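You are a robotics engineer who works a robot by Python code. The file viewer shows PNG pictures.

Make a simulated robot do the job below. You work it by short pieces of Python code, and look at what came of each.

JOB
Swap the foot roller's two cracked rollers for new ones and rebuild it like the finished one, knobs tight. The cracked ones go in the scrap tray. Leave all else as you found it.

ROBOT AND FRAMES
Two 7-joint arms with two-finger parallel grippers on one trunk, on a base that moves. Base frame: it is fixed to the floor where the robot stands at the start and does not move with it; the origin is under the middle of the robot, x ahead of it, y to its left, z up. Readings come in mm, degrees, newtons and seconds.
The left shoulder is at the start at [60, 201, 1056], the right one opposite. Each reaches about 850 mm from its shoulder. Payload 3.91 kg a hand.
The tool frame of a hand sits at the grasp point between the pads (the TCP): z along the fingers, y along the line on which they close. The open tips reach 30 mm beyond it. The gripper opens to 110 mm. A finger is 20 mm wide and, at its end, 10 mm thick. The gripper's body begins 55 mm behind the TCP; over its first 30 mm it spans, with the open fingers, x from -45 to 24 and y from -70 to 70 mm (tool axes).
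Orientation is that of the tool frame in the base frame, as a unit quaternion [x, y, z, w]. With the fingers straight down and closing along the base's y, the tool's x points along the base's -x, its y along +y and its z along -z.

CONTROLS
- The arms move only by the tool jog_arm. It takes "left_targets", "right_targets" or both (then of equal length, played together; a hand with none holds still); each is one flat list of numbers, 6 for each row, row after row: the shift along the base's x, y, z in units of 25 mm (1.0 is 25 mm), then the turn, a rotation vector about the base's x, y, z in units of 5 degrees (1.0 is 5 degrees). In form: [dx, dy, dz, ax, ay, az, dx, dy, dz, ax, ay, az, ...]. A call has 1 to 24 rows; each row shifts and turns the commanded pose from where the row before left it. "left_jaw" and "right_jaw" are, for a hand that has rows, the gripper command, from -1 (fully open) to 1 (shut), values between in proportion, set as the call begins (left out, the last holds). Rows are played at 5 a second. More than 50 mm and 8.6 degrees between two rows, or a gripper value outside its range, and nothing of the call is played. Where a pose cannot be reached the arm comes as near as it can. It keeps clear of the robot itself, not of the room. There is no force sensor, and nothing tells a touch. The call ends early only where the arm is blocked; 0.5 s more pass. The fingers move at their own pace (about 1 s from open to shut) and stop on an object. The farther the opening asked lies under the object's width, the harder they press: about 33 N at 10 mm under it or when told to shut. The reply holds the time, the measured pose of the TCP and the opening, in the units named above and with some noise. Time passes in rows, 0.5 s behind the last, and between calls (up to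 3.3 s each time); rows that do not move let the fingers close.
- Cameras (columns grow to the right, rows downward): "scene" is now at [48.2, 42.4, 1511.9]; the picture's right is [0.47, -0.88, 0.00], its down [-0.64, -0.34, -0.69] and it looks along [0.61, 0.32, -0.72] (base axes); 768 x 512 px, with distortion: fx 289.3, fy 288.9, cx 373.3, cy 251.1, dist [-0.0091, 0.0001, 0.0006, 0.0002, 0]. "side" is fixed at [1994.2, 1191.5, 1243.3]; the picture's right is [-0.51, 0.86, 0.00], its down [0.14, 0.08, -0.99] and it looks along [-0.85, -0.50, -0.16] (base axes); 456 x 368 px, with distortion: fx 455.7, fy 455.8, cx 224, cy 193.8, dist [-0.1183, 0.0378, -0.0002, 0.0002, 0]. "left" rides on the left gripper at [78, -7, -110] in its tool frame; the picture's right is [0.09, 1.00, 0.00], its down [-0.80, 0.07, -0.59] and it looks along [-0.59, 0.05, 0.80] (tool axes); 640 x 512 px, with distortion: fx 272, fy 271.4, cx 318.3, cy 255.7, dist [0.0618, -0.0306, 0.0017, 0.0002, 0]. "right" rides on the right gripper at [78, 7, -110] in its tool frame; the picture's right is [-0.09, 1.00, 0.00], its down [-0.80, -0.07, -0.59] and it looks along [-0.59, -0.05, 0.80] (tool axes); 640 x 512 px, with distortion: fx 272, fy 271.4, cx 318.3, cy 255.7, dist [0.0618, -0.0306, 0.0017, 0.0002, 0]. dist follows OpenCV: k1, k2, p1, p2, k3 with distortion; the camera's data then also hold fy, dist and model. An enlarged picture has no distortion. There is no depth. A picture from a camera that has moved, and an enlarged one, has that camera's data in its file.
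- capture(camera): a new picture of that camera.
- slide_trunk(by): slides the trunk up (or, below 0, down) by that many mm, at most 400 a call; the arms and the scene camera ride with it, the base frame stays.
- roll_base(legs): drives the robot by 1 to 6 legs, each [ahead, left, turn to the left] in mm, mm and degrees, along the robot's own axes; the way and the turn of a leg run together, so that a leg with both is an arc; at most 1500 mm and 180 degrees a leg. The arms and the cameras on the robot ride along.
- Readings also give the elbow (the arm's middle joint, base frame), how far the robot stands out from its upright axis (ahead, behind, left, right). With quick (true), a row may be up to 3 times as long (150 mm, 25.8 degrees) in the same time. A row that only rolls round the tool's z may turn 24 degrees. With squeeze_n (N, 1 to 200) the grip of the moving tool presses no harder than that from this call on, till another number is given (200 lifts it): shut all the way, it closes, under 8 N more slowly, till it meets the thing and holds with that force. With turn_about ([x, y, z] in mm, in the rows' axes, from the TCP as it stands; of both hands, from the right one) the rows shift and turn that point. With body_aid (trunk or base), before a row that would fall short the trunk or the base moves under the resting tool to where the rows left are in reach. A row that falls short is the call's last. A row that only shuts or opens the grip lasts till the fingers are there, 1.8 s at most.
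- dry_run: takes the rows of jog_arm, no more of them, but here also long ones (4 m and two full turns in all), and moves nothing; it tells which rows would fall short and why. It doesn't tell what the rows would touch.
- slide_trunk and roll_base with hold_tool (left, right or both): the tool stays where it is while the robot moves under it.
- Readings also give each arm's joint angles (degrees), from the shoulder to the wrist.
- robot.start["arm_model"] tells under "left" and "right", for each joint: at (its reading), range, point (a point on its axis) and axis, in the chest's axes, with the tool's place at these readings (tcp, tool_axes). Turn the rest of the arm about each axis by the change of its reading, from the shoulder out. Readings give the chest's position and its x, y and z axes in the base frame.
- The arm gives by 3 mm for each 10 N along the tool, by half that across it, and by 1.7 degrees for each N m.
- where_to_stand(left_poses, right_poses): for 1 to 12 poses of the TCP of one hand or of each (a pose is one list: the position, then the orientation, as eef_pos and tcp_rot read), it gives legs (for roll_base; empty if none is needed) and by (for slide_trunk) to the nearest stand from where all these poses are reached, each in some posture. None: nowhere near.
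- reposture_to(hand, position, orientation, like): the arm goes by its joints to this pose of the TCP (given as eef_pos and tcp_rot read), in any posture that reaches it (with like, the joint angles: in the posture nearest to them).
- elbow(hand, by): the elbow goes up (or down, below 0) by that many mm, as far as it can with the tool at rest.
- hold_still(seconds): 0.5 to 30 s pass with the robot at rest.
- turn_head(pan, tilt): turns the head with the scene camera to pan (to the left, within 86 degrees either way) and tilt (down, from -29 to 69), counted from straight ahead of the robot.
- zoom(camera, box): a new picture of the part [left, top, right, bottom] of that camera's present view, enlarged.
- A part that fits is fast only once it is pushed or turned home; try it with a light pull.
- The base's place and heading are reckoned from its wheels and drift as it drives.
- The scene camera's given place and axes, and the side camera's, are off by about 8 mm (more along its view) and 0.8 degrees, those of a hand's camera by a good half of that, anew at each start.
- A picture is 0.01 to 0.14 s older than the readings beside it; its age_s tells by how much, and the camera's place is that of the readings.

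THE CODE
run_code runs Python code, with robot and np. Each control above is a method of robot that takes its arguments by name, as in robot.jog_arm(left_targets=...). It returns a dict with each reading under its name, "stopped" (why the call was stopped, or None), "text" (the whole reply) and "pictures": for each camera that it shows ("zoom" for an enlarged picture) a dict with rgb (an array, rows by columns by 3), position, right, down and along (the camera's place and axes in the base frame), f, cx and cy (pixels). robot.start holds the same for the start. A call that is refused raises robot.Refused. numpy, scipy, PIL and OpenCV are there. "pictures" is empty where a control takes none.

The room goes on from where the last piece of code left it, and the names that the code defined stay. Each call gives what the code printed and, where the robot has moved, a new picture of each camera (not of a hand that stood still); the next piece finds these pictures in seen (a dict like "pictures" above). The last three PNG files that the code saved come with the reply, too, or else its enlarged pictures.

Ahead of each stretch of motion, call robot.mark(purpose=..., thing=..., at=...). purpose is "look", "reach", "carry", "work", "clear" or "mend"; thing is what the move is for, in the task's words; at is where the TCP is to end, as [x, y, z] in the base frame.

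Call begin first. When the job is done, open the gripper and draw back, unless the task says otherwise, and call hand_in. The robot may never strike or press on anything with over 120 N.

Request:
begin()

```text
The code runs in /workdir/runs/start0.
t: 0.0
left_eef_pos: [250.1, 368.6, 1171.1]
left_tcp_rot: [0.0, 1.0, -0.001, 0.001]
left_finger_gap: 109.9
left_joint angles: [49.9, -22.3, 22.4, 102.2, -9.3, 88.9, -29.0]
left_elbow: [-22.2, 212.8, 1384.9]
right_eef_pos: [302.8, 59.9, 1159.0]
right_tcp_rot: [-0.001, 1.0, -0.001, 0.0]
right_finger_gap: 110.0
right_joint angles: [-79.2, 26.2, -33.4, 87.4, 0.5, 85.1, 46.5]
right_elbow: [88.4, -167.1, 1390.5]
trunk travel left (down, up): [-500.0, 90.0]
robot x, y, heading: [0.6, -4.8, -0.1]
stands out: [355.0, 287.0, 438.0, 287.0]
chest position: [0.6, 0.5, 1056.6]
chest axes: [[1.0, 0.0, -0.0007], [0.0, 1.0, -0.0008], [0.0007, 0.0008, 1.0]]
head pan, tilt: [28.1, 46.3]
at 0 s; pictures: scene, right, left, side
```

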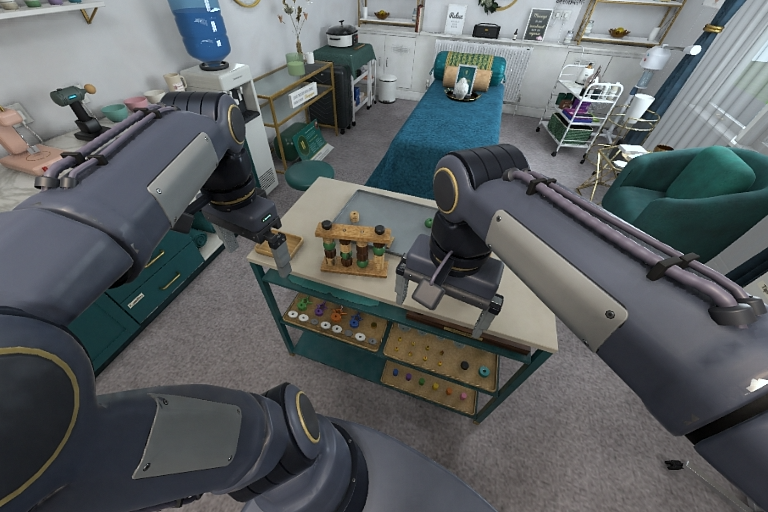

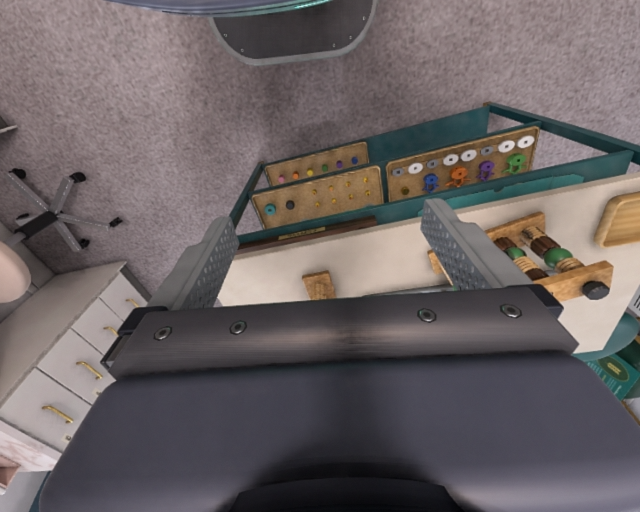

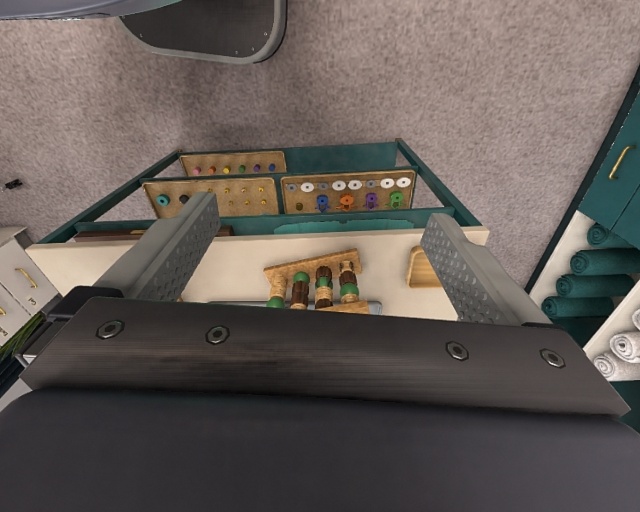

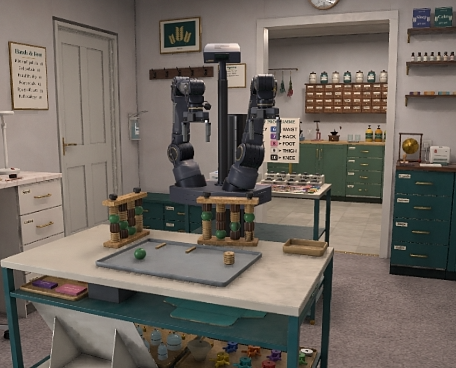

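```python
from PIL import Image
import cv2, json
print(robot.start.keys())
print(robot.start["arm_model"])
for k,v in robot.start["pictures"].items():
    print(k,{a:b for a,b in v.items() if a!='rgb'})
def save(im,name):
    Image.fromarray(np.asarray(im)).save(name)
z=robot.zoom(camera="side",box=[80,170,280,300]); print(z['text']); Z1=z['pictures']['zoom']
print({a:b for a,b in Z1.items() if a!='rgb'}, Z1['rgb'].shape)
z=robot.zoom(camera="scene",box=[300,190,440,290]); Z2=z['pictures']['zoom']
z=robot.zoom(camera="side",box=[185,180,275,260]); Z3=z['pictures']['zoom']
```

```text
dict_keys(['stopped', 'text', 't', 'left_eef_pos', 'left_tcp_rot', 'left_finger_gap', 'left_joint angles', 'left_elbow', 'right_eef_pos', 'right_tcp_rot', 'right_finger_gap', 'right_joint angles', 'right_elbow', 'trunk travel left (down, up)', 'robot x, y, heading', 'stands out', 'chest position', 'chest axes', 'head pan, tilt', 'pictures', 'arm_model'])
{'left': {'at': [49.91, -22.31, 22.39, 102.19, -9.26, 88.89, -28.95], 'range': [[-129.0, 129.0], [-84.0, 118.0], [-147.0, 147.0], [2.0, 152.0], [-164.0, 164.0], [-115.0, 115.0], [-172.0, 172.0]], 'point': [[59.4, 145.5, -150.8], [59.3, 200.6, 0.4], [34.4, 205.0, 98.6], [-23.6, 215.4, 327.8], [63.8, 263.7, 325.9], [249.4, 366.3, 322.0], [249.5, 366.4, 252.0]], 'axis': [[-0.0006, 0.3422, 0.9397], [-0.7649, 0.6051, -0.2209], [0.2451, -0.0437, -0.9685], [-0.4803, 0.8623, -0.1605], [-0.8749, -0.4839, 0.0184], [-0.484, 0.8751, 0.0004], [-0.0006, -0.0008, 1.0]], 'slides': [False, False, False, False, False, False, False], 'tcp': [249.5, 366.5, 117.0], 'tool_axes': [[-1.0, 0.0001, -0.0006], [0.0001, 1.0, 0.0008], [0.0006, 0.0008, -1.0]]}, 'right': {'at': [-79.18, 26.25, -33.43, 87.38, 0.46, 85.14, 46.53], 'range': [[-129.0, 129.0], [-84.0, 118.0],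 [-147.0, 147.0], [2.0, 152.0], [-164.0, 164.0], [-115.0, 115.0], [-172.0, 172.0]], 'point': [[59.4, -146.9, -151.0], [59.3, -202.2, 0.1], [67.6, -192.1, 100.7], [87.1, -168.5, 335.3], [155.5, -96.3, 326.9], [300.8, 57.3, 309.2], [300.9, 57.4, 239.2]], 'axis': [[0.0006, 0.3436, -0.9391], [-0.9823, 0.1763, 0.0639], [0.0824, 0.0997, 0.9916], [-0.7269, 0.6867, -0.0087], [0.6848, 0.7239, -0.0836], [-0.7265, 0.6872, -0.0006], [0.0012, 0.0004, -1.0]], 'slides': [False, False, False, False, False, False, False], 'tcp': [301.0, 57.4, 104.2], 'tool_axes': [[-1.0, -0.001, -0.0012], [-0.001, 1.0, 0.0004], [0.0012, 0.0004, -1.0]]}}
scene {'position': array([  48.2,   42.4, 1511.9]), 'right': array([ 4.708e-01, -8.822e-01,  4.000e-04]), 'down': array([-0.638 , -0.3407, -0.6906]), 'along': array([ 0.6094,  0.3249, -0.7233]), 'f': 289.3, 'cx': 373.3, 'cy': 251.1, 'fy': 288.9, 'dist': array([-0.0091,  0.0001,  0.0006,  0.0002,  0.    ]), 'model': 'radial', 'age_s': 0.106}
right {'position': array([ 223.1,   67.4, 1270.1]), 'right': array([ 8.760e-02,  9.961e-01, -3.000e-04]), 'down': array([ 0.802 , -0.0703,  0.5932]), 'along': array([ 0.591 , -0.0522, -0.8051]), 'f': 272.0, 'cx': 318.3, 'cy': 255.7, 'fy': 271.4, 'dist': array([ 0.0618, -0.0306,  0.0017,  0.0002,  0.    ]), 'model': 'radial', 'age_s': 0.111}
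left {'position': array([ 174.3,  360.7, 1281.4]), 'right': array([-8.620e-02,  9.962e-01,  1.000e-04]), 'down': array([0.802 , 0.0694, 0.5933]), 'along': array([ 0.5911,  0.0512, -0.805 ]), 'f': 272.0, 'cx': 318.3, 'cy': 255.7, 'fy': 271.4, 'dist': array([ 0.0618, -0.0306,  0.0017,  0.0002,  0.    ]), 'model': 'radial', 'age_s': 0.118}
side {'position': array([1994.2, 1191.5, 1243.3]), 'right': array([-0.5055,  0.8628,  0.    ]), 'down': array([ 0.1423,  0.0834, -0.9863]), 'along': array([-0.851 , -0.4986, -0.1649]), 'f': 455.7, 'cx': 224.0, 'cy': 193.8, 'fy': 455.8, 'dist': array([-0.1183,  0.0378, -0.0002,  0.0002,  0.    ]), 'model': 'radial', 'age_s': 0.127}
2.24 times; it has an f, cx and cy of its own
{'position': array([1994.2, 1191.5, 1243.3]), 'right': array([-0.5055,  0.8628,  0.    ]), 'down': array([ 0.1423,  0.0834, -0.9863]), 'along': array([-0.851 , -0.4986, -0.1649]), 'f': 1022.9, 'cx': 329.1, 'cy': 91.8, 'age_s': 0.127} (373, 456, 3)
at 0 s; pictures: 002_zoom.png, 003_zoom.png, 004_zoom.png
```

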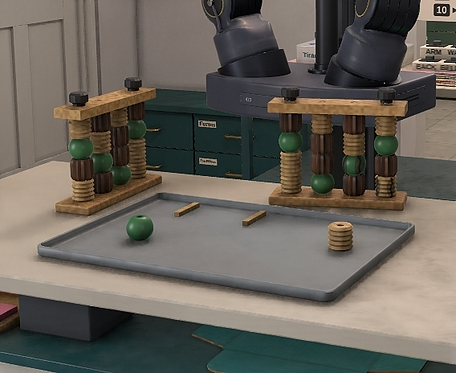

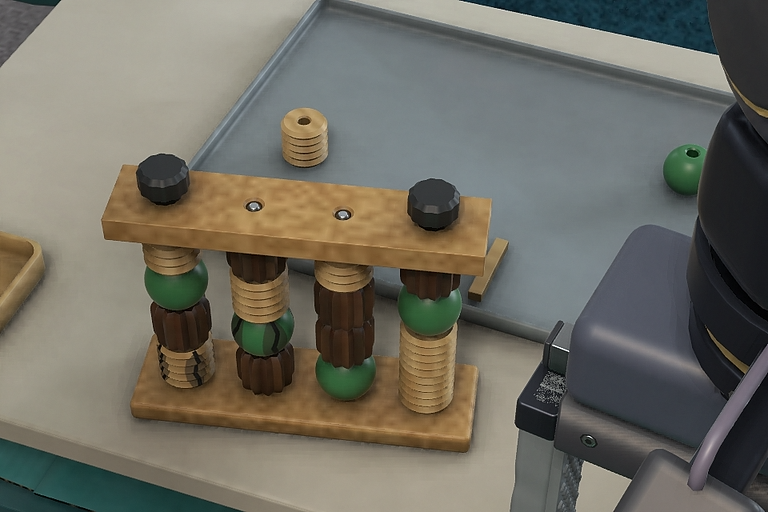

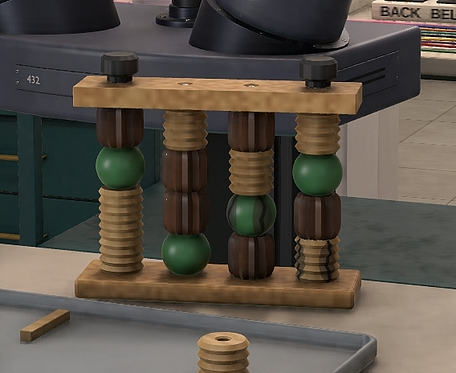

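```python
z=robot.zoom(camera="side",box=[90,183,166,255]); Z4=z['pictures']['zoom']
z=robot.zoom(camera="side",box=[255,220,335,275]); Z5=z['pictures']['zoom']
z=robot.zoom(camera="scene",box=[235,165,415,305]); Z6=z['pictures']['zoom']
```

```text
at 0 s; pictures: 005_zoom.png, 006_zoom.png, 007_zoom.png
```

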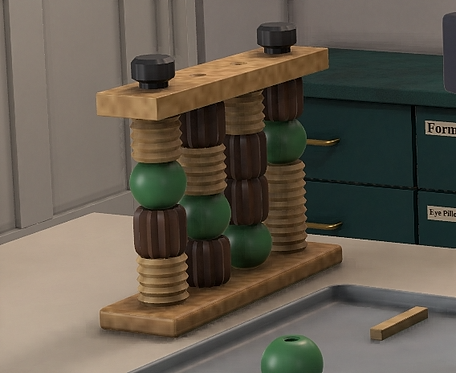

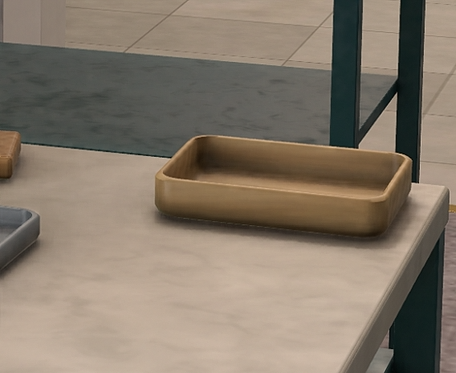

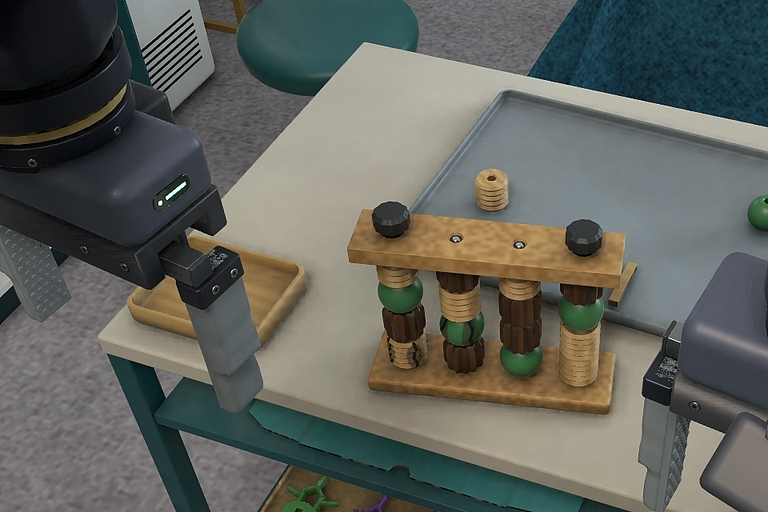

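```python
z=robot.zoom(camera="left",box=[255,235,385,325]); Z7=z['pictures']['zoom']
z=robot.zoom(camera="right",box=[470,190,640,320]); Z8=z['pictures']['zoom']
z=robot.zoom(camera="right",box=[280,240,400,320]); Z9=z['pictures']['zoom']
```

```text
at 0 s; pictures: 008_zoom.png, 009_zoom.png, 010_zoom.png
```

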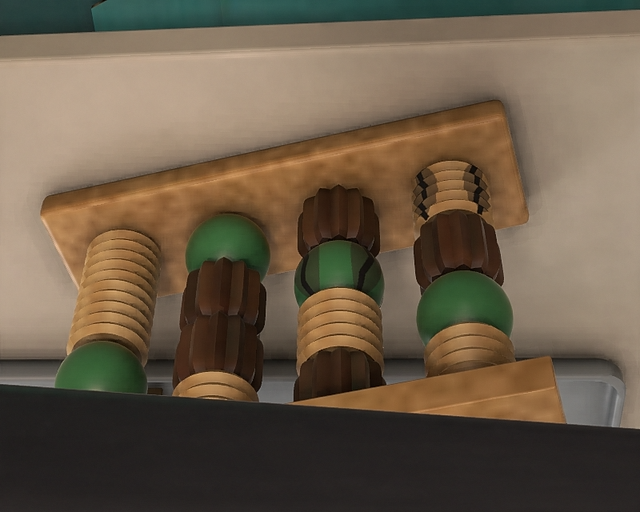

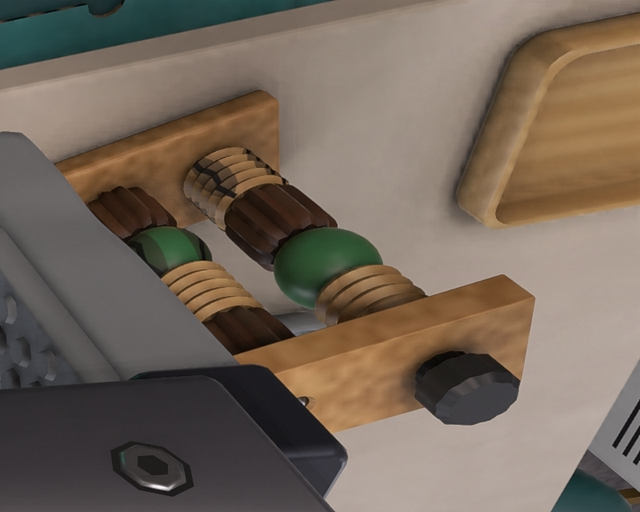

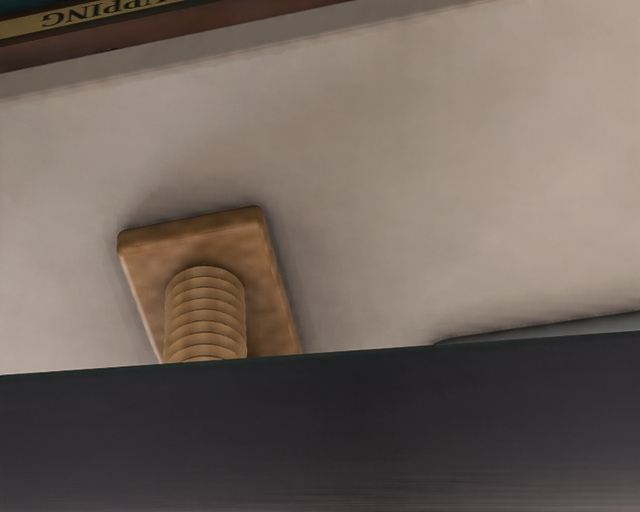

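```python
from scipy.spatial.transform import Rotation as Rot
from scipy.optimize import least_squares
np.set_printoptions(precision=2,suppress=True,linewidth=150)
def camR(c):
    M=np.array([c['right'],c['down'],c['along']],float)
    u,s,vt=np.linalg.svd(M); return u@vt
def Kd(c):
    K=np.array([[c['f'],0,c['cx']],[0,c.get('fy',c['f']),c['cy']],[0,0,1]],float)
    d=np.array(c.get('dist',np.zeros(5)),float)
    return K,d
def ray(c,uv):
    K,d=Kd(c)
    p=cv2.undistortPoints(np.array([[uv]],float),K,d)[0,0]
    v=camR(c).T@np.array([p[0],p[1],1.0]); return np.array(c['position'],float),v/np.linalg.norm(v)
def proj(c,P):
    K,d=Kd(c); P=np.atleast_2d(np.array(P,float))
    Q=(P-np.array(c['position']))@camR(c).T
    uv,_=cv2.projectPoints(Q,np.zeros(3),np.zeros(3),K,d); return uv[:,0,:]
def tri(obs):
    A=np.zeros((3,3));b=np.zeros(3);rs=[]
    for c,uv in obs:
        o,v=ray(c,uv);M=np.eye(3)-np.outer(v,v);A+=M;b+=M@o;rs.append((o,M))
    P=np.linalg.solve(A,b);return P,[round(float(np.linalg.norm(M@(P-o))),1) for o,M in rs]
def onz(c,uv,z):
    o,v=ray(c,uv);return o+v*(z-o[2])/v[2]
print('knob1',tri([(Z2,(163,172)),(Z3,(319,59)),(Z8,(475,397))]))
print('knob4',tri([(Z2,(433,197)),(Z3,(119,55))]))
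print('rod2',tri([(Z2,(254,205)),(Z3,(251,85))]))
print('rod3',tri([(Z2,(343,214)),(Z3,(185,83))]))
print('newrib',tri([(Z2,(304,121)),(Z3,(223,339))]))
print('newball',tri([(Z2,(687,169)),(Z1,(139,228))]))
print('ball1',tri([(Z2,(176,281)),(Z3,(318,175)),(Z7,(464,314)),(Z8,(328,267))]))
print('ball2',tri([(Z2,(263,329)),(Z3,(251,214)),(Z7,(339,281)),(Z8,(171,255))]))
print('ball3',tri([(Z2,(345,372)),(Z3,(185,254)),(Z7,(228,252))]))
print('ball4',tri([(Z2,(429,306)),(Z3,(120,169)),(Z7,(101,385))]))
print('base corner L front',tri([(Z2,(132,404)),(Z7,(503,113)),(Z8,(277,99))]))
print('top corner L front',tri([(Z2,(102,219)),(Z7,(554,389)),(Z8,(535,298))]))
print('table corner',tri([(Z6,(98,337)),(Z5,(449,186))]))
zz=robot.zoom(camera="scene",box=[320,200,400,285]); Z10=zz['pictures']['zoom']
zz=robot.zoom(camera="side",box=[120,225,200,270]); Z11=zz['pictures']['zoom']
zz=robot.zoom(camera="scene",box=[340,180,570,360]); Z12=zz['pictures']['zoom']
```

```text
knob1 (array([538.27, 447.93, 974.07]), [4.8, 1.4, 3.6])
knob4 (array([592.68, 304.43, 972.63]), [7.5, 7.5])
rod2 (array([556.39, 401.36, 952.84]), [4.9, 4.9])
rod3 (array([574.9 , 353.14, 952.46]), [6.0, 6.0])
newrib (array([775.37, 503.68, 818.42]), [6.9, 6.9])
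newball (array([890.41, 237.96, 798.08]), [12.5, 12.5])
ball1 (array([544.92, 454.08, 884.11]), [7.4, 3.8, 3.8, 1.9])
ball2 (array([561.07, 405.68, 850.54]), [6.9, 6.1, 4.4, 1.6])
ball3 (array([581.02, 357.5 , 815.31]), [8.5, 6.8, 3.5])
ball4 (array([600.06, 308.47, 882.73]), [9.1, 6.7, 4.1])
base corner L front (array([508.24, 475.99, 793.9 ]), [5.9, 3.2, 3.0])
top corner L front (array([512.97, 475.7 , 951.02]), [5.8, 5.1, 2.7])
table corner (array([432.49, 737.62, 783.62]), [0.7, 0.7])
at 0 s; pictures: 011_zoom.png, 012_zoom.png, 013_zoom.png
```

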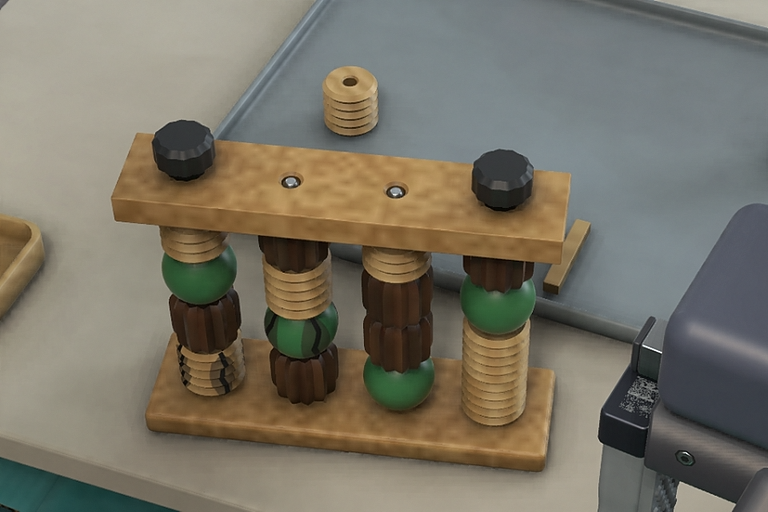

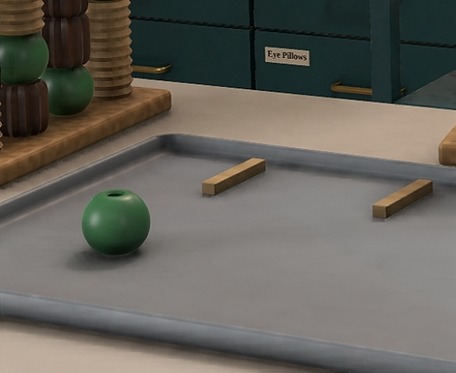

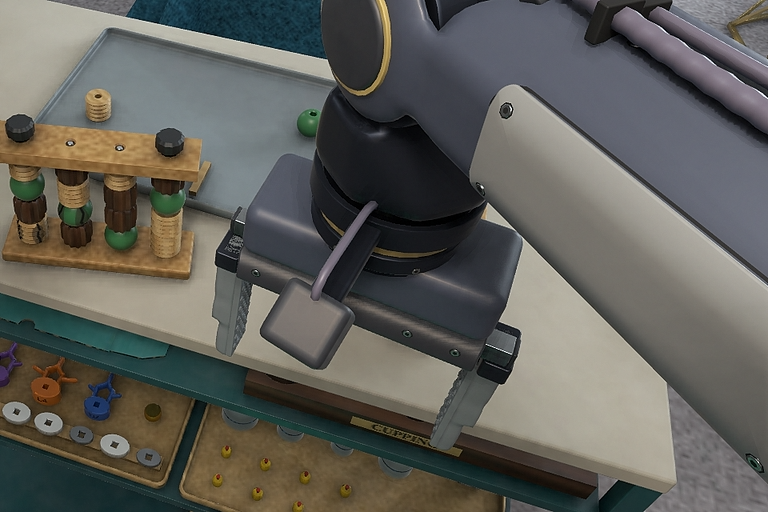

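```python
S0=robot.start['pictures']
zt=783
for n,uv in dict(LF=(247,259),RF=(557,350),LB=(320,177)).items(): print(n,onz(S0['scene'],uv,zt))
print('side corners',onz(S0['side'],(1,262),zt),onz(S0['side'],(298,310),zt),onz(S0['side'],(333,248),zt))
print('left cam edge',onz(S0['left'],(26,246),zt),onz(S0['left'],(488,231),zt),onz(S0['left'],(300,238),zt))
for n,uv in dict(a=(38,247),b=(157,193),c=(415,226),d=(328,296)).items(): print('tray',n,onz(Z1,uv,zt+10))
print('tray scene',onz(Z12,(107,29),zt+10),onz(Z12,(37,120),zt+10),onz(Z12,(235,215),zt+10))
for uv in [(208,183),(257,158),(379,206),(424,180)]: print('slat',onz(Z11,uv,zt+11))
print('slat scene',onz(Z10,(552,285),zt+11),onz(Z10,(583,222),zt+11))
for uv in [(155,177),(195,135),(412,155),(385,203)]: print('scrap',onz(Z5,uv,zt+25))
for uv in [(126,297),(262,338),(307,266),(190,235)]: print('scrap scene',onz(Z6,uv,zt+25))
print('finished', onz(Z4,(100,328),zt),onz(Z4,(175,336),zt),onz(Z4,(342,262),zt), onz(Z9,(118,235),zt),onz(Z9,(261,207),zt))
for zz_ in (0,50,100,200,300):
    print(zz_,onz(S0['left'],(230,62),zz_),onz(S0['left'],(286,15),zz_),onz(S0['right'],(280,63),zz_),onz(S0['right'],(212,20),zz_),onz(S0['right'],(377,5),zz_))
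print('legs',onz(S0['scene'],(294,355),0),onz(S0['scene'],(476,423),0),onz(S0['left'],(398,140),0),onz(S0['left'],(180,152),0))
zz=robot.zoom(camera="left",box=[80,0,440,220])
zz=robot.zoom(camera="side",box=[130,30,330,230])
zz=robot.zoom(camera="scene",box=[0,200,480,512])
```

```text
LF [427.29 731.28 783.  ]
RF [ 572.31 -226.74  783.  ]
LB [964.65 810.35 783.  ]
side corners [1161.3  -145.39  783.  ] [1008.72  823.04  783.  ] [440.59 735.6  783.  ]
left cam edge [ 567.23 -236.45  783.  ] [445.   740.94 783.  ] [496.01 348.69 783.  ]
tray a [1012.85  144.4   793.  ]
tray b [704.42 101.33 793.  ]
tray c [655.8  556.26 793.  ]
tray d [971.11 590.53 793.  ]
tray scene [944.08 597.17 793.  ] [716.44 573.3  793.  ] [682.55 267.42 793.  ]
slat [779.97 203.19 794.  ]
slat [718.65 194.12 794.  ]
slat [766.75 323.72 794.  ]
slat [706.31 315.66 794.  ]
slat scene [693.08 328.61 794.  ] [749.29 335.47 794.  ]
scrap [588.32 600.89 808.  ]
scrap [484.65 584.57 808.  ]
scrap [460.44 720.79 808.  ]
scrap [570.79 739.59 808.  ]
scrap scene [469.61 729.62 808.  ]
scrap scene [488.57 583.38 808.  ]
scrap scene [583.58 605.68 808.  ]
scrap scene [564.59 736.09 808.  ]
finished [846.15   9.6  783.  ] [834.24  69.27 783.  ] [615.79  37.92 783.  ] [636.43  -7.44 783.  ] [626.01  56.22 783.  ]
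0 [235.56  31.34   0.  ] [ 83.95 239.95   0.  ] [244.4  -79.34   0.  ] [ 105.16 -293.78    0.  ] [116.11 276.21   0.  ]
50 [233.17  44.19  50.  ] [ 87.48 244.66  50.  ] [243.56 -73.56  50.  ] [ 109.8  -279.56   50.  ] [120.32 267.99  50.  ]
100 [230.78  57.05 100.  ] [ 91.   249.38 100.  ] [242.72 -67.78 100.  ] [ 114.44 -265.34  100.  ] [124.53 259.77 100.  ]
200 [226.    82.75 200.  ] [ 98.05 258.8  200.  ] [241.04 -56.23 200.  ] [ 123.73 -236.9   200.  ] [132.96 243.33 200.  ]
300 [221.22 108.45 300.  ] [105.1  268.22 300.  ] [239.37 -44.68 300.  ] [ 133.01 -208.47  300.  ] [141.38 226.89 300.  ]
legs [437.68 733.69   0.  ] [ 575.97 -214.2     0.  ] [451.47 737.46   0.  ] [ 588.87 -228.28    0.  ]
at 0 s; pictures: 014_zoom.png, 015_zoom.png, 016_zoom.png
```

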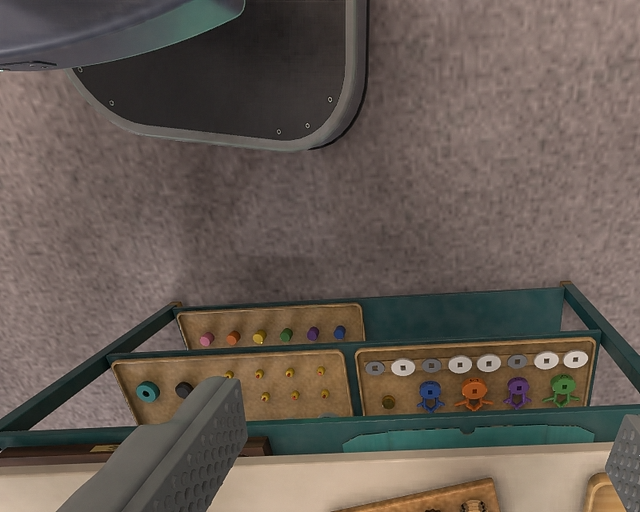

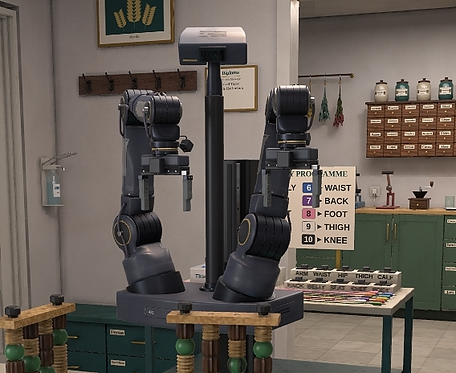

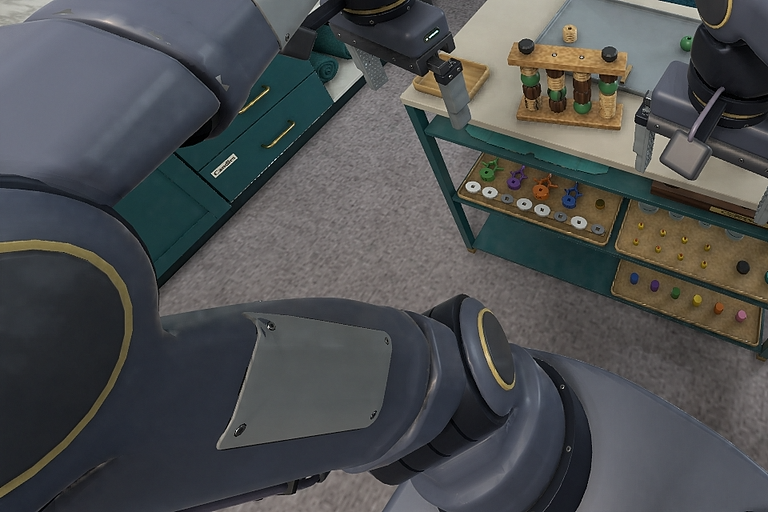

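```python
for i in range(4):
    c=robot.capture(camera="left")
    print(c.keys(), c['text']); p=c['pictures']['left']; print(p['position'],p['right'],p['along'])
FL1=robot.zoom(camera="left",box=[70,175,240,311])['pictures']['zoom']
FL2=robot.zoom(camera="left",box=[400,195,570,331])['pictures']['zoom']
FS=robot.zoom(camera="scene",box=[370,240,520,350])['pictures']['zoom']
```

```text
dict_keys(['stopped', 'text', 'taken', 'pictures']) taken
[ 174.3  360.7 1281.4] [-0.09  1.    0.  ] [ 0.59  0.05 -0.81]
dict_keys(['stopped', 'text', 'taken', 'pictures']) taken
[ 174.3  360.7 1281.4] [-0.09  1.    0.  ] [ 0.59  0.05 -0.81]
dict_keys(['stopped', 'text', 'taken', 'pictures']) taken
[ 174.3  360.7 1281.4] [-0.09  1.    0.  ] [ 0.59  0.05 -0.81]
dict_keys(['stopped', 'text', 'taken', 'pictures']) taken
[ 174.3  360.7 1281.4] [-0.09  1.    0.  ] [ 0.59  0.05 -0.81]
at 0 s; pictures: 021_zoom.png, 022_zoom.png, 023_zoom.png
```

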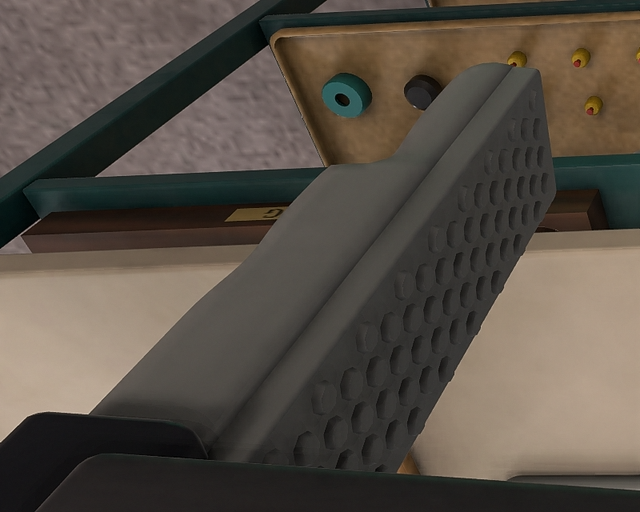

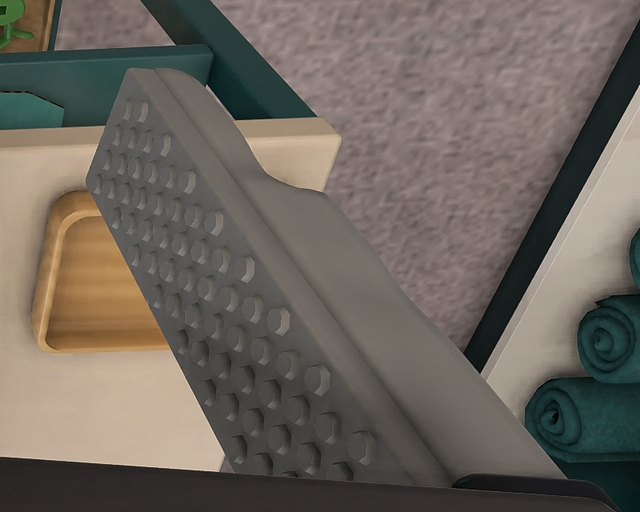

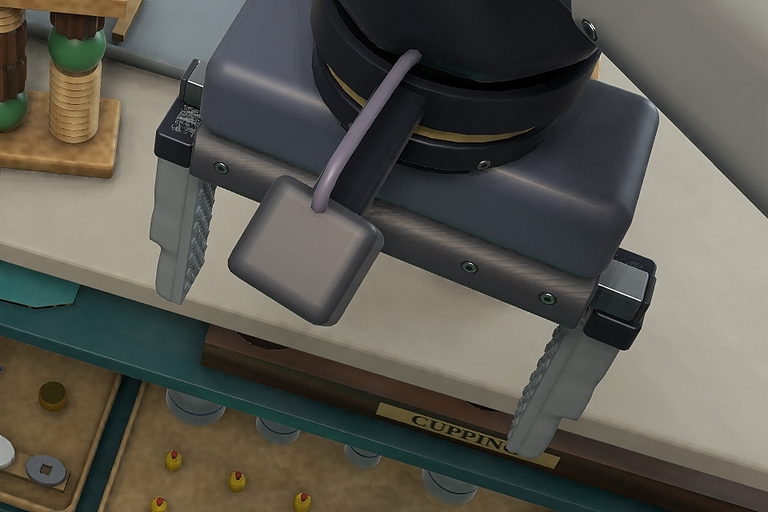

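```python
FR1=robot.zoom(camera="right",box=[110,200,280,336])['pictures']['zoom']
FR2=robot.zoom(camera="right",box=[400,180,570,316])['pictures']['zoom']
FSd=robot.zoom(camera="side",box=[170,70,290,150])['pictures']['zoom']
```

```text
at 0 s; pictures: 024_zoom.png, 025_zoom.png, 026_zoom.png
```

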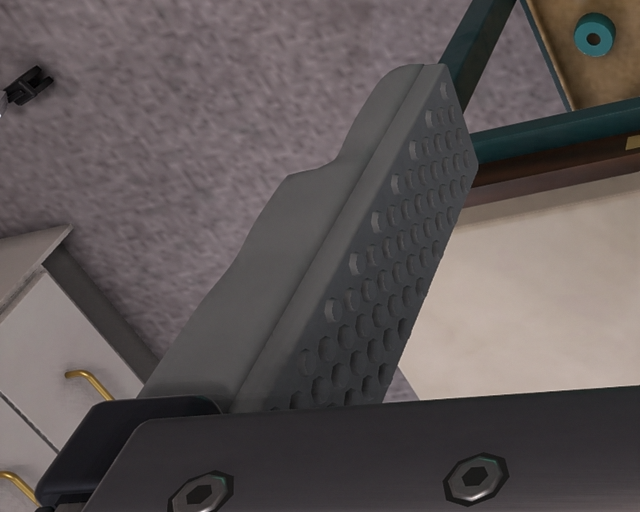

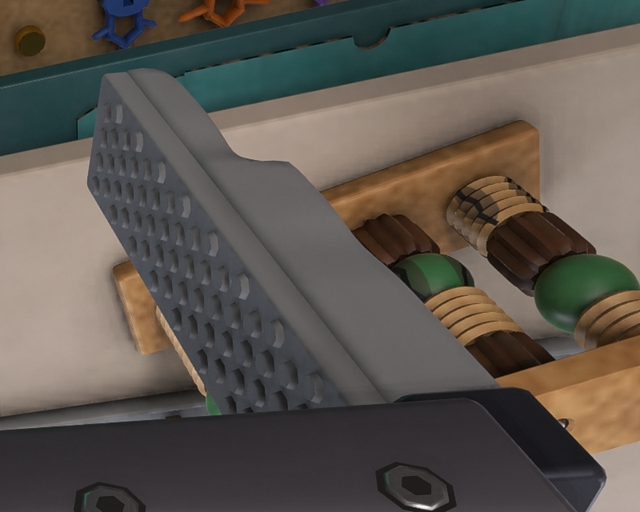

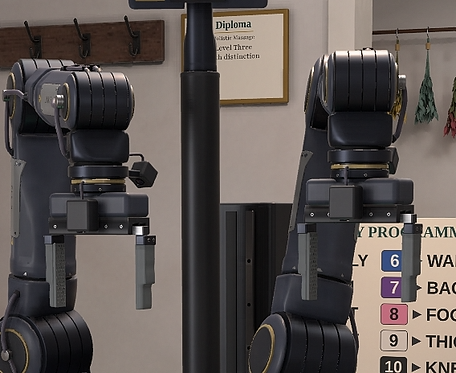

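```python
st=robot.start
def pose(rd,h): return np.array(rd[h+'_eef_pos'],float),Rot.from_quat(rd[h+'_tcp_rot']).as_matrix()
for h,A,B,pa,pb in [('left',FL1,FL2,[(539,69),(556,195)],[(129,69),(86,183)]),('right',FR1,FR2,[(446,65),(478,169)],[(105,74),(87,184)])]:
    p,R=pose(st,h)
    Rc=camR(A)@R
    print(h,'cam in tool',R.T@(A['position']-p)); print(np.round(Rc,4).tolist())
    def res(t):
        r=[]
        for c,uvs,y in [(A,pa,-55),(B,pb,55)]:
            for uv,x in zip(uvs,(t[3],-t[3])):
                q=Rc@(np.array([x,y,30])-t[:3]); r+=[c['f']*q[0]/q[2]+c['cx']-uv[0],c['f']*q[1]/q[2]+c['cy']-uv[1]]
        return r
    s=least_squares(res,[78,0,-110,10]); print(s.x,s.fun)
    t=s.x[:3]
    def onx(c,uv,x):
        v=Rc.T@np.array([(uv[0]-c['cx'])/c['f'],(uv[1]-c['cy'])/c['f'],1]); return t+v*(x-t[0])/v[0]
    if h=='left':
        for uv in [(470,68),(395,157),(330,167),(240,262),(92,412),(210,455)]: print(uv,onx(A,uv,9))
        for uv in [(195,77),(265,174),(325,193),(405,295),(565,478)]: print(uv,onx(B,uv,9))
# arm model
AM=st['arm_model']
def fk(h,q,full=False):
    m=AM[h]; R=np.eye(3); t=np.zeros(3); pts=[];axs=[]
    for i in range(7):
        a=np.array(m['axis'][i]);a=a/np.linalg.norm(a);p=np.array(m['point'][i])
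        pts.append(R@p+t);axs.append(R@a)
        Ri=Rot.from_rotvec(a*np.radians(q[i]-m['at'][i])).as_matrix()
        t=t+R@(p-Ri@p);R=R@Ri
    P=R@np.array(m['tcp'])+t; Rt=R@np.array(m['tool_axes']).T
    return (P,Rt,np.array(pts),np.array(axs)) if full else (P,Rt)
print(fk('left',AM['left']['at']))
print(fk('left',[0]*7,True)[2]);print(fk('right',[0]*7,True)[2])
d=robot.dry_run(left_targets=[4,0,-4,0,0,0]); print(d)
```

```text
left cam in tool [  75.58   -8.12 -110.44]
[[0.0862, 0.9963, -0.0022], [-0.8032, 0.0682, -0.5918], [-0.5895, 0.0528, 0.8061]]
[ 69.86  -9.32 -97.84   9.56] [-0.83  5.48  0.12  4.22  0.08 -5.78  0.71 -4.3 ]
(470, 68) [  9.   -64.47  31.52]
(395, 157) [  9.   -64.24   6.68]
(330, 167) [  9.   -69.99   3.44]
(240, 262) [  9.   -69.93 -15.42]
(92, 412) [  9.   -70.29 -36.8 ]
(210, 455) [  9.   -59.12 -40.66]
(195, 77) [ 9.   63.95 28.48]
(265, 174) [ 9.   62.75  4.05]
(325, 193) [ 9.   68.44  0.77]
(405, 295) [  9.    67.51 -17.69]
(565, 478) [  9.    67.82 -41.26]
right cam in tool [  79.69    7.44 -111.11]
[[-0.0896, 0.996, -0.0017], [-0.8018, -0.0731, -0.5931], [-0.5908, -0.0518, 0.8051]]
[  79.79    1.84 -110.21    9.53] [-0.45 -2.61 -0.03 -3.67 -0.29  2.5   0.8   3.54]
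(array([249.5, 366.5, 117. ]), array([[-1.,  0.,  0.],
       [ 0.,  1.,  0.],
       [-0.,  0., -1.]]))
[[  59.4   145.5  -150.8 ]
 [  59.33  200.59    0.4 ]
 [  59.22  235.31   95.68]
 [  59.11  316.34  318.03]
 [  59.12  350.5   411.88]
 [  58.98  423.05  611.19]
 [  58.87  447.02  676.96]]
[[  59.4  -146.9  -151.  ]
 [  59.29 -202.19    0.11]
 [  59.19 -236.99   95.39]
 [  59.04 -318.29  317.58]
 [  59.03 -352.64  411.29]
 [  58.84 -425.53  610.55]
 [  58.73 -449.54  676.3 ]]
{'stopped': None, 'text': 'every row is in reach', 'every row is in reach': '', 'pictures': {}}
at 0 s; pictures: scene, side
```

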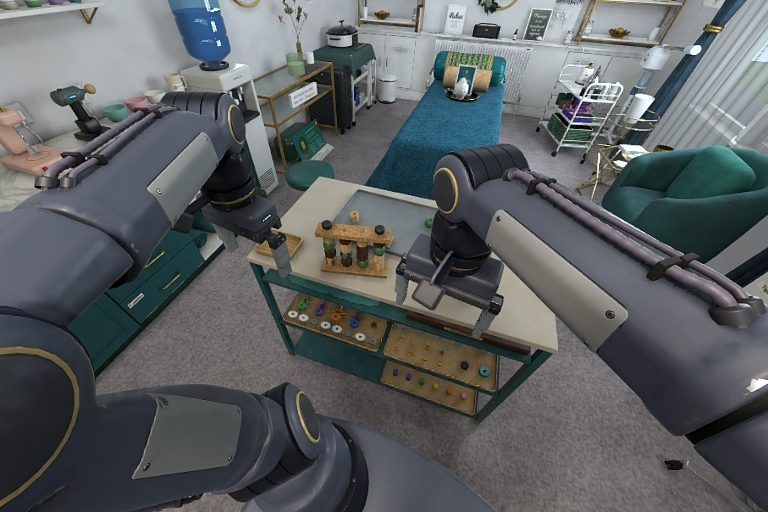

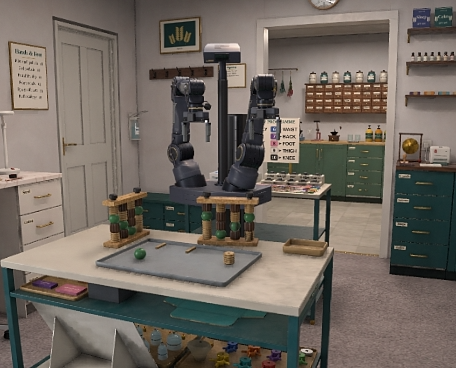

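```python
def hv(deg): return np.array([np.cos(np.radians(deg)),np.sin(np.radians(deg)),0.])
EZ=np.array([0,0,1.])
def ori(head,theta,cam='top'):
    """fingers point toward heading `head`, theta from straight down; camera on top side or under side"""
    a=hv(head);t=np.radians(theta)
    z=np.sin(t)*a-np.cos(t)*EZ; x=np.cos(t)*a+np.sin(t)*EZ
    if cam!='top': x=-x
    return np.array([x,np.cross(z,x),z]).T
def ik(h,P,R,q0,chest,hd,it=60):
    Rb=Rot.from_euler('z',hd,degrees=True).as_matrix()
    Pc=Rb.T@(np.array(P)-chest);Rc=Rb.T@R
    q=np.array(q0,float);lim=np.array(AM[h]['range'])
    for k in range(it):
        p,Rt,pts,axs=fk(h,q,True)
        e=np.r_[(Pc-p)/300,Rot.from_matrix(Rc@Rt.T).as_rotvec()]
        if np.linalg.norm(e)<1e-4: break
        J=np.vstack([np.cross(axs,p-pts).T/300,axs.T])
        e=e*min(1,0.2/np.linalg.norm(e))
        dq=J.T@np.linalg.solve(J@J.T+1e-3*np.eye(6),e)
        q=np.clip(q+np.degrees(dq),lim[:,0],lim[:,1])
    p,Rt,pts,axs=fk(h,q,True)
    return q,np.linalg.norm(Pc-p),(Rb@pts.T).T+chest
def track(h,q,P0,R0,P1,R1,chest,hd,n=8):
    rv=Rot.from_matrix(R1@R0.T).as_rotvec()
    for s in np.linspace(0,1,n+1)[1:]:
        q,e,pts=ik(h,P0+(P1-P0)*s,Rot.from_rotvec(rv*s).as_matrix()@R0,q,chest,hd)
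    return q,e,pts
r_=hv(-69);rod1=np.array([542,451,0.])
def at(k,z): return rod1+r_*51*(k-1)+EZ*z
def T(c,R,e): return np.array(c,float)-R[:,2]*e
Rs=ori(-69,65)
seqL=[('holdL',at(2,946),ori(-69,35,'u'),18),('knob1',at(1,968),ori(-69,0,'u'),20),('knobtray',[900,520,800],ori(-30,0,'u'),20)]
seqL2=[('knob1',at(1,968),ori(-69,0),20),('r1top',at(1,1000),Rs,23),('r1low',at(1,815),Rs,23),('r1top',at(1,1000),Rs,23),('tray',[760,380,803],Rs,23),('newrib',[780,504,803],ori(-60,65),23),('newball',[890,238,803],ori(-45,65),23),('r2',at(2,850),Rs,23),('scrap',[527,660,815],ori(-69,50),23)]
seqR=[('knob4',at(4,968),ori(30,0,'u'),20),('holdR',at(3,946),ori(111,35,'u'),18),('lift',at(3,1050),ori(111,35,'u'),18)]
for base,hd,dz in [((130,300),8.4,0),((130,300),8.4,60),((125,350),8.4,60)]:
    chest=np.array([*base,1056.6+dz]);print('---',base,hd,dz)
    Rb=Rot.from_euler('z',hd,degrees=True).as_matrix()
    for h,seq in [('left',seqL),('left',seqL2),('right',seqR)]:
        q=np.array(AM[h]['at']);P0,R0=fk(h,q);P0=Rb@P0+chest;R0=Rb@R0
        for n,c,R,e in seq:
            P=T(c,R,e);q,err,pts=track(h,q,P0,R0,P,R,chest,hd);P0,R0=P,R
            print(h,n,q.round(0),round(err,1),'elb',pts[3].round(0),'wr',pts[5].round(0))
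```

```text
--- (130, 300) 8.4 0
left holdL [ 22.  35.  40. 112. -18.  31. -53.] 0.0 elb [ 312.  694. 1294.] wr [ 514.  523. 1129.]
left knob1 [ -4.  31.  24. 102. -34.  63. -32.] 0.0 elb [ 320.  619. 1333.] wr [ 542.  451. 1193.]
left knobtray [-11. 118.  12.   2. -35. 115. -64.] 360.5 elb [465. 443. 928.] wr [742. 378. 800.]
left knob1 [ 15.  40.  52. 102. -50.  74. 160.] 0.0 elb [ 346.  677. 1282.] wr [ 542.  451. 1193.]
left r1top [ 68.  61.  84. 117. -29.  37. 121.] 0.0 elb [ 221.  834. 1114.] wr [ 468.  644. 1096.]
left r1low [ 69.  83.  62. 111. -44.  31. 104.] 0.0 elb [230. 831. 989.] wr [468. 644. 911.]
left r1top [ 68.  61.  84. 117. -29.  37. 121.] 0.0 elb [ 221.  834. 1115.] wr [ 468.  644. 1096.]
left tray [ 34.  96.  68.  63. -38.  42. 101.] 0.0 elb [412. 710. 961.] wr [686. 573. 899.]
left newrib [ 42.  93.  71.  58. -36.  47.  98.] 0.0 elb [378. 747. 961.] wr [677. 683. 899.]
left newball [  2. 103.  60.  36. -38.  16. 123.] 0.0 elb [488. 541. 984.] wr [744. 384. 899.]
left r2 [ 60.  79.  62. 114. -45.  23. 114.] 0.0 elb [ 283.  820. 1023.] wr [486. 596. 946.]
left scrap [ 80.  72.  70.  93. -40.  61.  93.] 0.0 elb [ 165.  845. 1048.] wr [464. 823. 961.]
right knob4 [-45.  40. -31.  93.   0.  59.  -2.] 0.0 elb [ 360.  184. 1354.] wr [ 597.  308. 1193.]
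right holdR [ -5.  39.   9.  97.  13.  50. -97.] 0.0 elb [ 436.   67. 1312.] wr [ 624.  236. 1129.]
right lift [-10.  30.   9.  90.  12.  64. -89.] 0.0 elb [ 392.   59. 1342.] wr [ 624.  236. 1233.]
--- (130, 300) 8.4 60
left holdL [ 22.  43.  36. 114. -26.  23. -51.] 0.0 elb [ 346.  701. 1322.] wr [ 514.  523. 1129.]
left knob1 [ -6.  37.  17. 105. -37.  53. -30.] 0.0 elb [ 347.  608. 1380.] wr [ 542.  451. 1193.]
left knobtray [ -9. 118.   9.   2. -31. 115. -75.] 339.0 elb [465. 452. 985.] wr [743. 396. 854.]
left knob1 [ 14.  45.  47. 105. -56.  66. 164.] 0.0 elb [ 369.  677. 1321.] wr [ 542.  451. 1193.]
left r1top [ 69.  70.  77. 117. -38.  35. 119.] 0.0 elb [ 226.  838. 1126.] wr [ 468.  644. 1096.]
left r1low [ 72.  92.  59. 105. -50.  33. 100.] 0.0 elb [222. 816. 995.] wr [468. 644. 911.]
left r1top [ 69.  70.  78. 117. -38.  35. 119.] 0.0 elb [ 226.  838. 1126.] wr [ 468.  644. 1096.]
left tray [ 34. 104.  71.  56. -42.  45.  95.] 0.0 elb [406. 689. 975.] wr [686. 573. 899.]
left newrib [ 42. 102.  74.  50. -40.  50.  92.] 0.0 elb [378. 725. 978.] wr [677. 683. 899.]
left newball [  0. 113.  75.  24. -40.  20. 108.] 0.0 elb [473. 509. 992.] wr [744. 384. 899.]
left r2 [ 62.  88.  59. 109. -52.  25. 111.] 0.0 elb [ 273.  811. 1023.] wr [486. 596. 946.]
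left scrap [ 80.  80.  68.  89. -45.  60.  90.] 0.0 elb [ 170.  841. 1062.] wr [464. 823. 962.]
right knob4 [-42.  45. -29.  96.   1.  49.  -3.] 0.0 elb [ 385.  201. 1396.] wr [ 597.  308. 1193.]
right holdR [  4.  47.  18.  98.   3.  42. -95.] 0.0 elb [ 474.   50. 1329.] wr [ 624.  236. 1129.]
right lift [  0.  35.  20.  95.   5.  55. -88.] 0.0 elb [ 426.   43. 1375.] wr [ 624.  236. 1233.]
--- (125, 350) 8.4 60
left holdL [ 14.  47.  36. 112. -38.  21. -34.] 0.0 elb [ 370.  727. 1315.] wr [ 514.  523. 1129.]
left knob1 [ -8.  42.  24. 102. -41.  57. -21.] 0.0 elb [ 368.  645. 1364.] wr [ 542.  451. 1193.]
left knobtray [ -18.  118.   10.    2.  -39.  115. -118.] 322.4 elb [ 456.  459. 1000.] wr [729. 365. 882.]
left knob1 [115. -56. 122. 102.  33.  53.  99.] 0.0 elb [ 298.  401. 1380.] wr [ 542.  451. 1193.]
left r1top [129. -80.  98. 120. 112. 115.  32.] 22.8 elb [ 394.  367. 1261.] wr [ 472.  625. 1103.]
left r1low [129. -84. 122. 115. 122. 110.   9.] 184.1 elb [ 398.  357. 1240.] wr [ 487.  540. 1003.]
left r1top [129. -80.  98. 120. 112. 115.  32.] 22.8 elb [ 394.  367. 1261.] wr [ 472.  625. 1103.]
left tray [129. -84. 123.  75. 127.  88.  40.] 285.0 elb [ 398.  357. 1240.] wr [ 649.  421. 1067.]
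left newrib [129. -84. 115.  82. 131.  99.  38.] 351.6 elb [ 398.  357. 1240.] wr [ 637.  474. 1077.]
left newball [129. -84. 136.  51. 140.  44.  54.] 325.5 elb [ 398.  357. 1240.] wr [ 675.  287. 1116.]
left r2 [129. -84. 123. 112. 126. 102.  20.] 112.2 elb [ 398.  357. 1240.] wr [ 498.  534. 1003.]
left scrap [129. -84. 102. 114.  96. 114.  -8.] 284.2 elb [ 398.  357. 1240.] wr [ 502.  603. 1079.]
right knob4 [-38.  41. -30. 100.  -0.  48.  -9.] 0.0 elb [ 382.  224. 1402.] wr [ 597.  308. 1193.]
right holdR [   8.   43.   15.  100.    6.   45. -102.] 0.0 elb [ 456.   77. 1337.] wr [ 624.  236. 1129.]
right lift [  5.  32.  17.  96.   8.  58. -96.] 0.0 elb [ 404.   73. 1382.] wr [ 624.  236. 1233.]
at 0 s; pictures: none, as the robot has not moved
```

```python
robot.mark(purpose="reach",thing="foot roller",at=[542,451,1100])
rd=robot.roll_base(legs=[[149,295,8.4]]); print(rd['text'])
robot.mark(purpose="look",thing="foot roller",at=[542,451,1100])
rd=robot.turn_head(pan=6,tilt=48); print(rd['text'])
```

```text
t: 2.2
left_eef_pos: [317.5, 703.4, 1173.2]
left_tcp_rot: [-0.076, 0.997, 0.001, 0.001]
left_finger_gap: 109.9
left_joint angles: [49.8, -22.4, 22.5, 102.2, -9.2, 89.0, -28.8]
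left_elbow: [69.3, 512.5, 1381.3]
right_eef_pos: [415.2, 407.5, 1159.1]
right_tcp_rot: [-0.078, 0.997, 0.0, 0.0]
right_finger_gap: 110.0
right_joint angles: [-79.2, 26.1, -33.5, 87.5, 0.4, 85.2, 46.5]
right_elbow: [239.0, 151.2, 1389.2]
trunk travel left (down, up): [-500.0, 90.0]
robot x, y, heading: [122.6, 303.4, 8.8]
stands out: [355.0, 287.0, 436.0, 287.0]
chest position: [124.2, 303.9, 1056.7]
chest axes: [[0.9881, 0.154, 0.0], [-0.154, 0.9881, 0.0], [0.0, 0.0, 1.0]]
head pan, tilt: [28.1, 46.3]
t: 3.5
left_eef_pos: [317.3, 705.7, 1172.6]
left_tcp_rot: [-0.076, 0.997, 0.0, 0.0]
left_finger_gap: 109.9
left_joint angles: [49.9, -22.4, 22.5, 102.2, -9.2, 89.0, -28.9]
left_elbow: [69.3, 512.5, 1381.3]
right_eef_pos: [415.4, 408.3, 1160.0]
right_tcp_rot: [-0.078, 0.997, -0.001, -0.001]
right_finger_gap: 110.0
right_joint angles: [-79.2, 26.1, -33.4, 87.4, 0.4, 85.3, 46.5]
right_elbow: [239.0, 151.2, 1389.2]
trunk travel left (down, up): [-500.0, 90.0]
robot x, y, heading: [122.5, 303.4, 8.8]
stands out: [355.0, 287.0, 438.0, 287.0]
chest position: [126.1, 305.4, 1056.2]
chest axes: [[0.9881, 0.1539, -0.0007], [-0.1539, 0.9881, -0.0008], [0.0006, 0.0009, 1.0]]
head pan, tilt: [6.0, 48.0]
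at 3 s; pictures: scene, right, left, side
```

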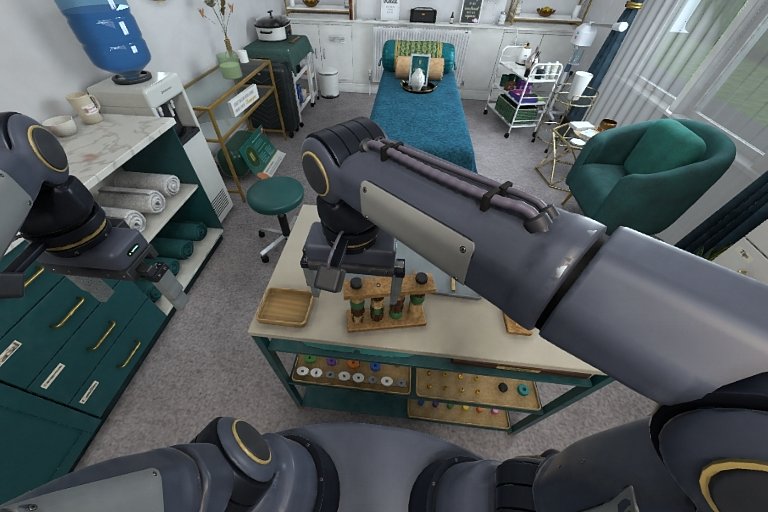

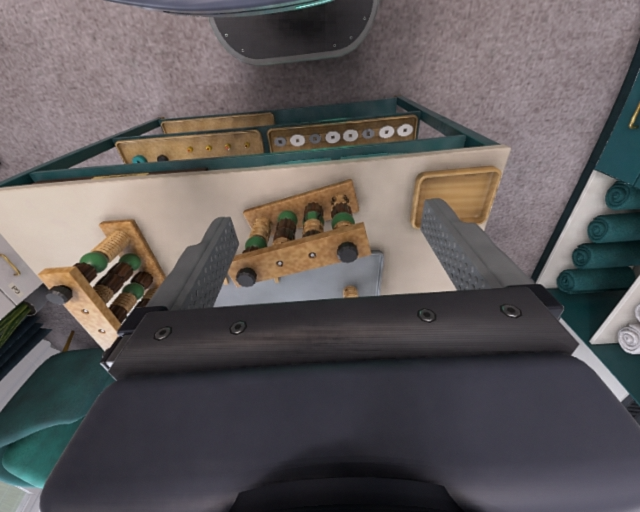

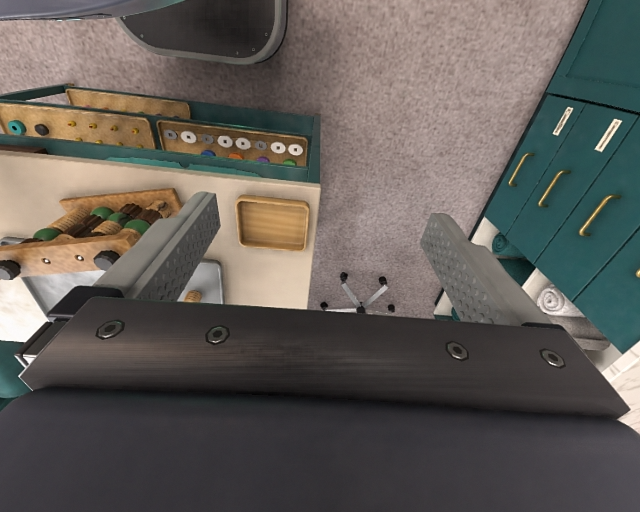

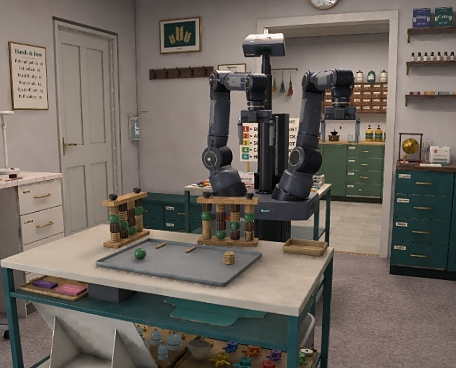

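```python
def zm(cam,box):
    return robot.zoom(camera=cam,box=[int(round(b)) for b in box])['pictures']['zoom']
V1=dict(seen); rd1=rd
for h in ('left','right'):
    print(h, V1[h]['position'], np.round(camR(V1[h]),4).tolist())
    p,R=pose(rd,h); print(R.T@(V1[h]['position']-p))
print(V1['scene']['position'], rd['pictures'].keys())
A1=zm('right',[225,175,385,303]); A2=zm('left',[0,165,190,317]); A3=zm('scene',[325,255,455,342])
print(A1['position'],A2['position'],A3['position'])
```

```text
left [ 242.5  686.3 1280. ] [[-0.2413, 0.9705, -0.0008], [0.7803, 0.1945, 0.5944], [0.577, 0.1428, -0.8042]]
[  76.88   -7.84 -107.4 ]
right [ 336.2  405.1 1271.5] [[-0.0684, 0.9977, -0.0033], [0.802, 0.0569, 0.5946], [0.5934, 0.0381, -0.804]]
[  78.97    8.95 -111.35]
[ 179.5  322.6 1509.3] dict_keys([])
[ 336.2  405.1 1271.5] [ 242.5  686.3 1280. ] [ 179.5  322.6 1509.3]
at 3 s; pictures: 032_zoom.png, 033_zoom.png, 034_zoom.png
```

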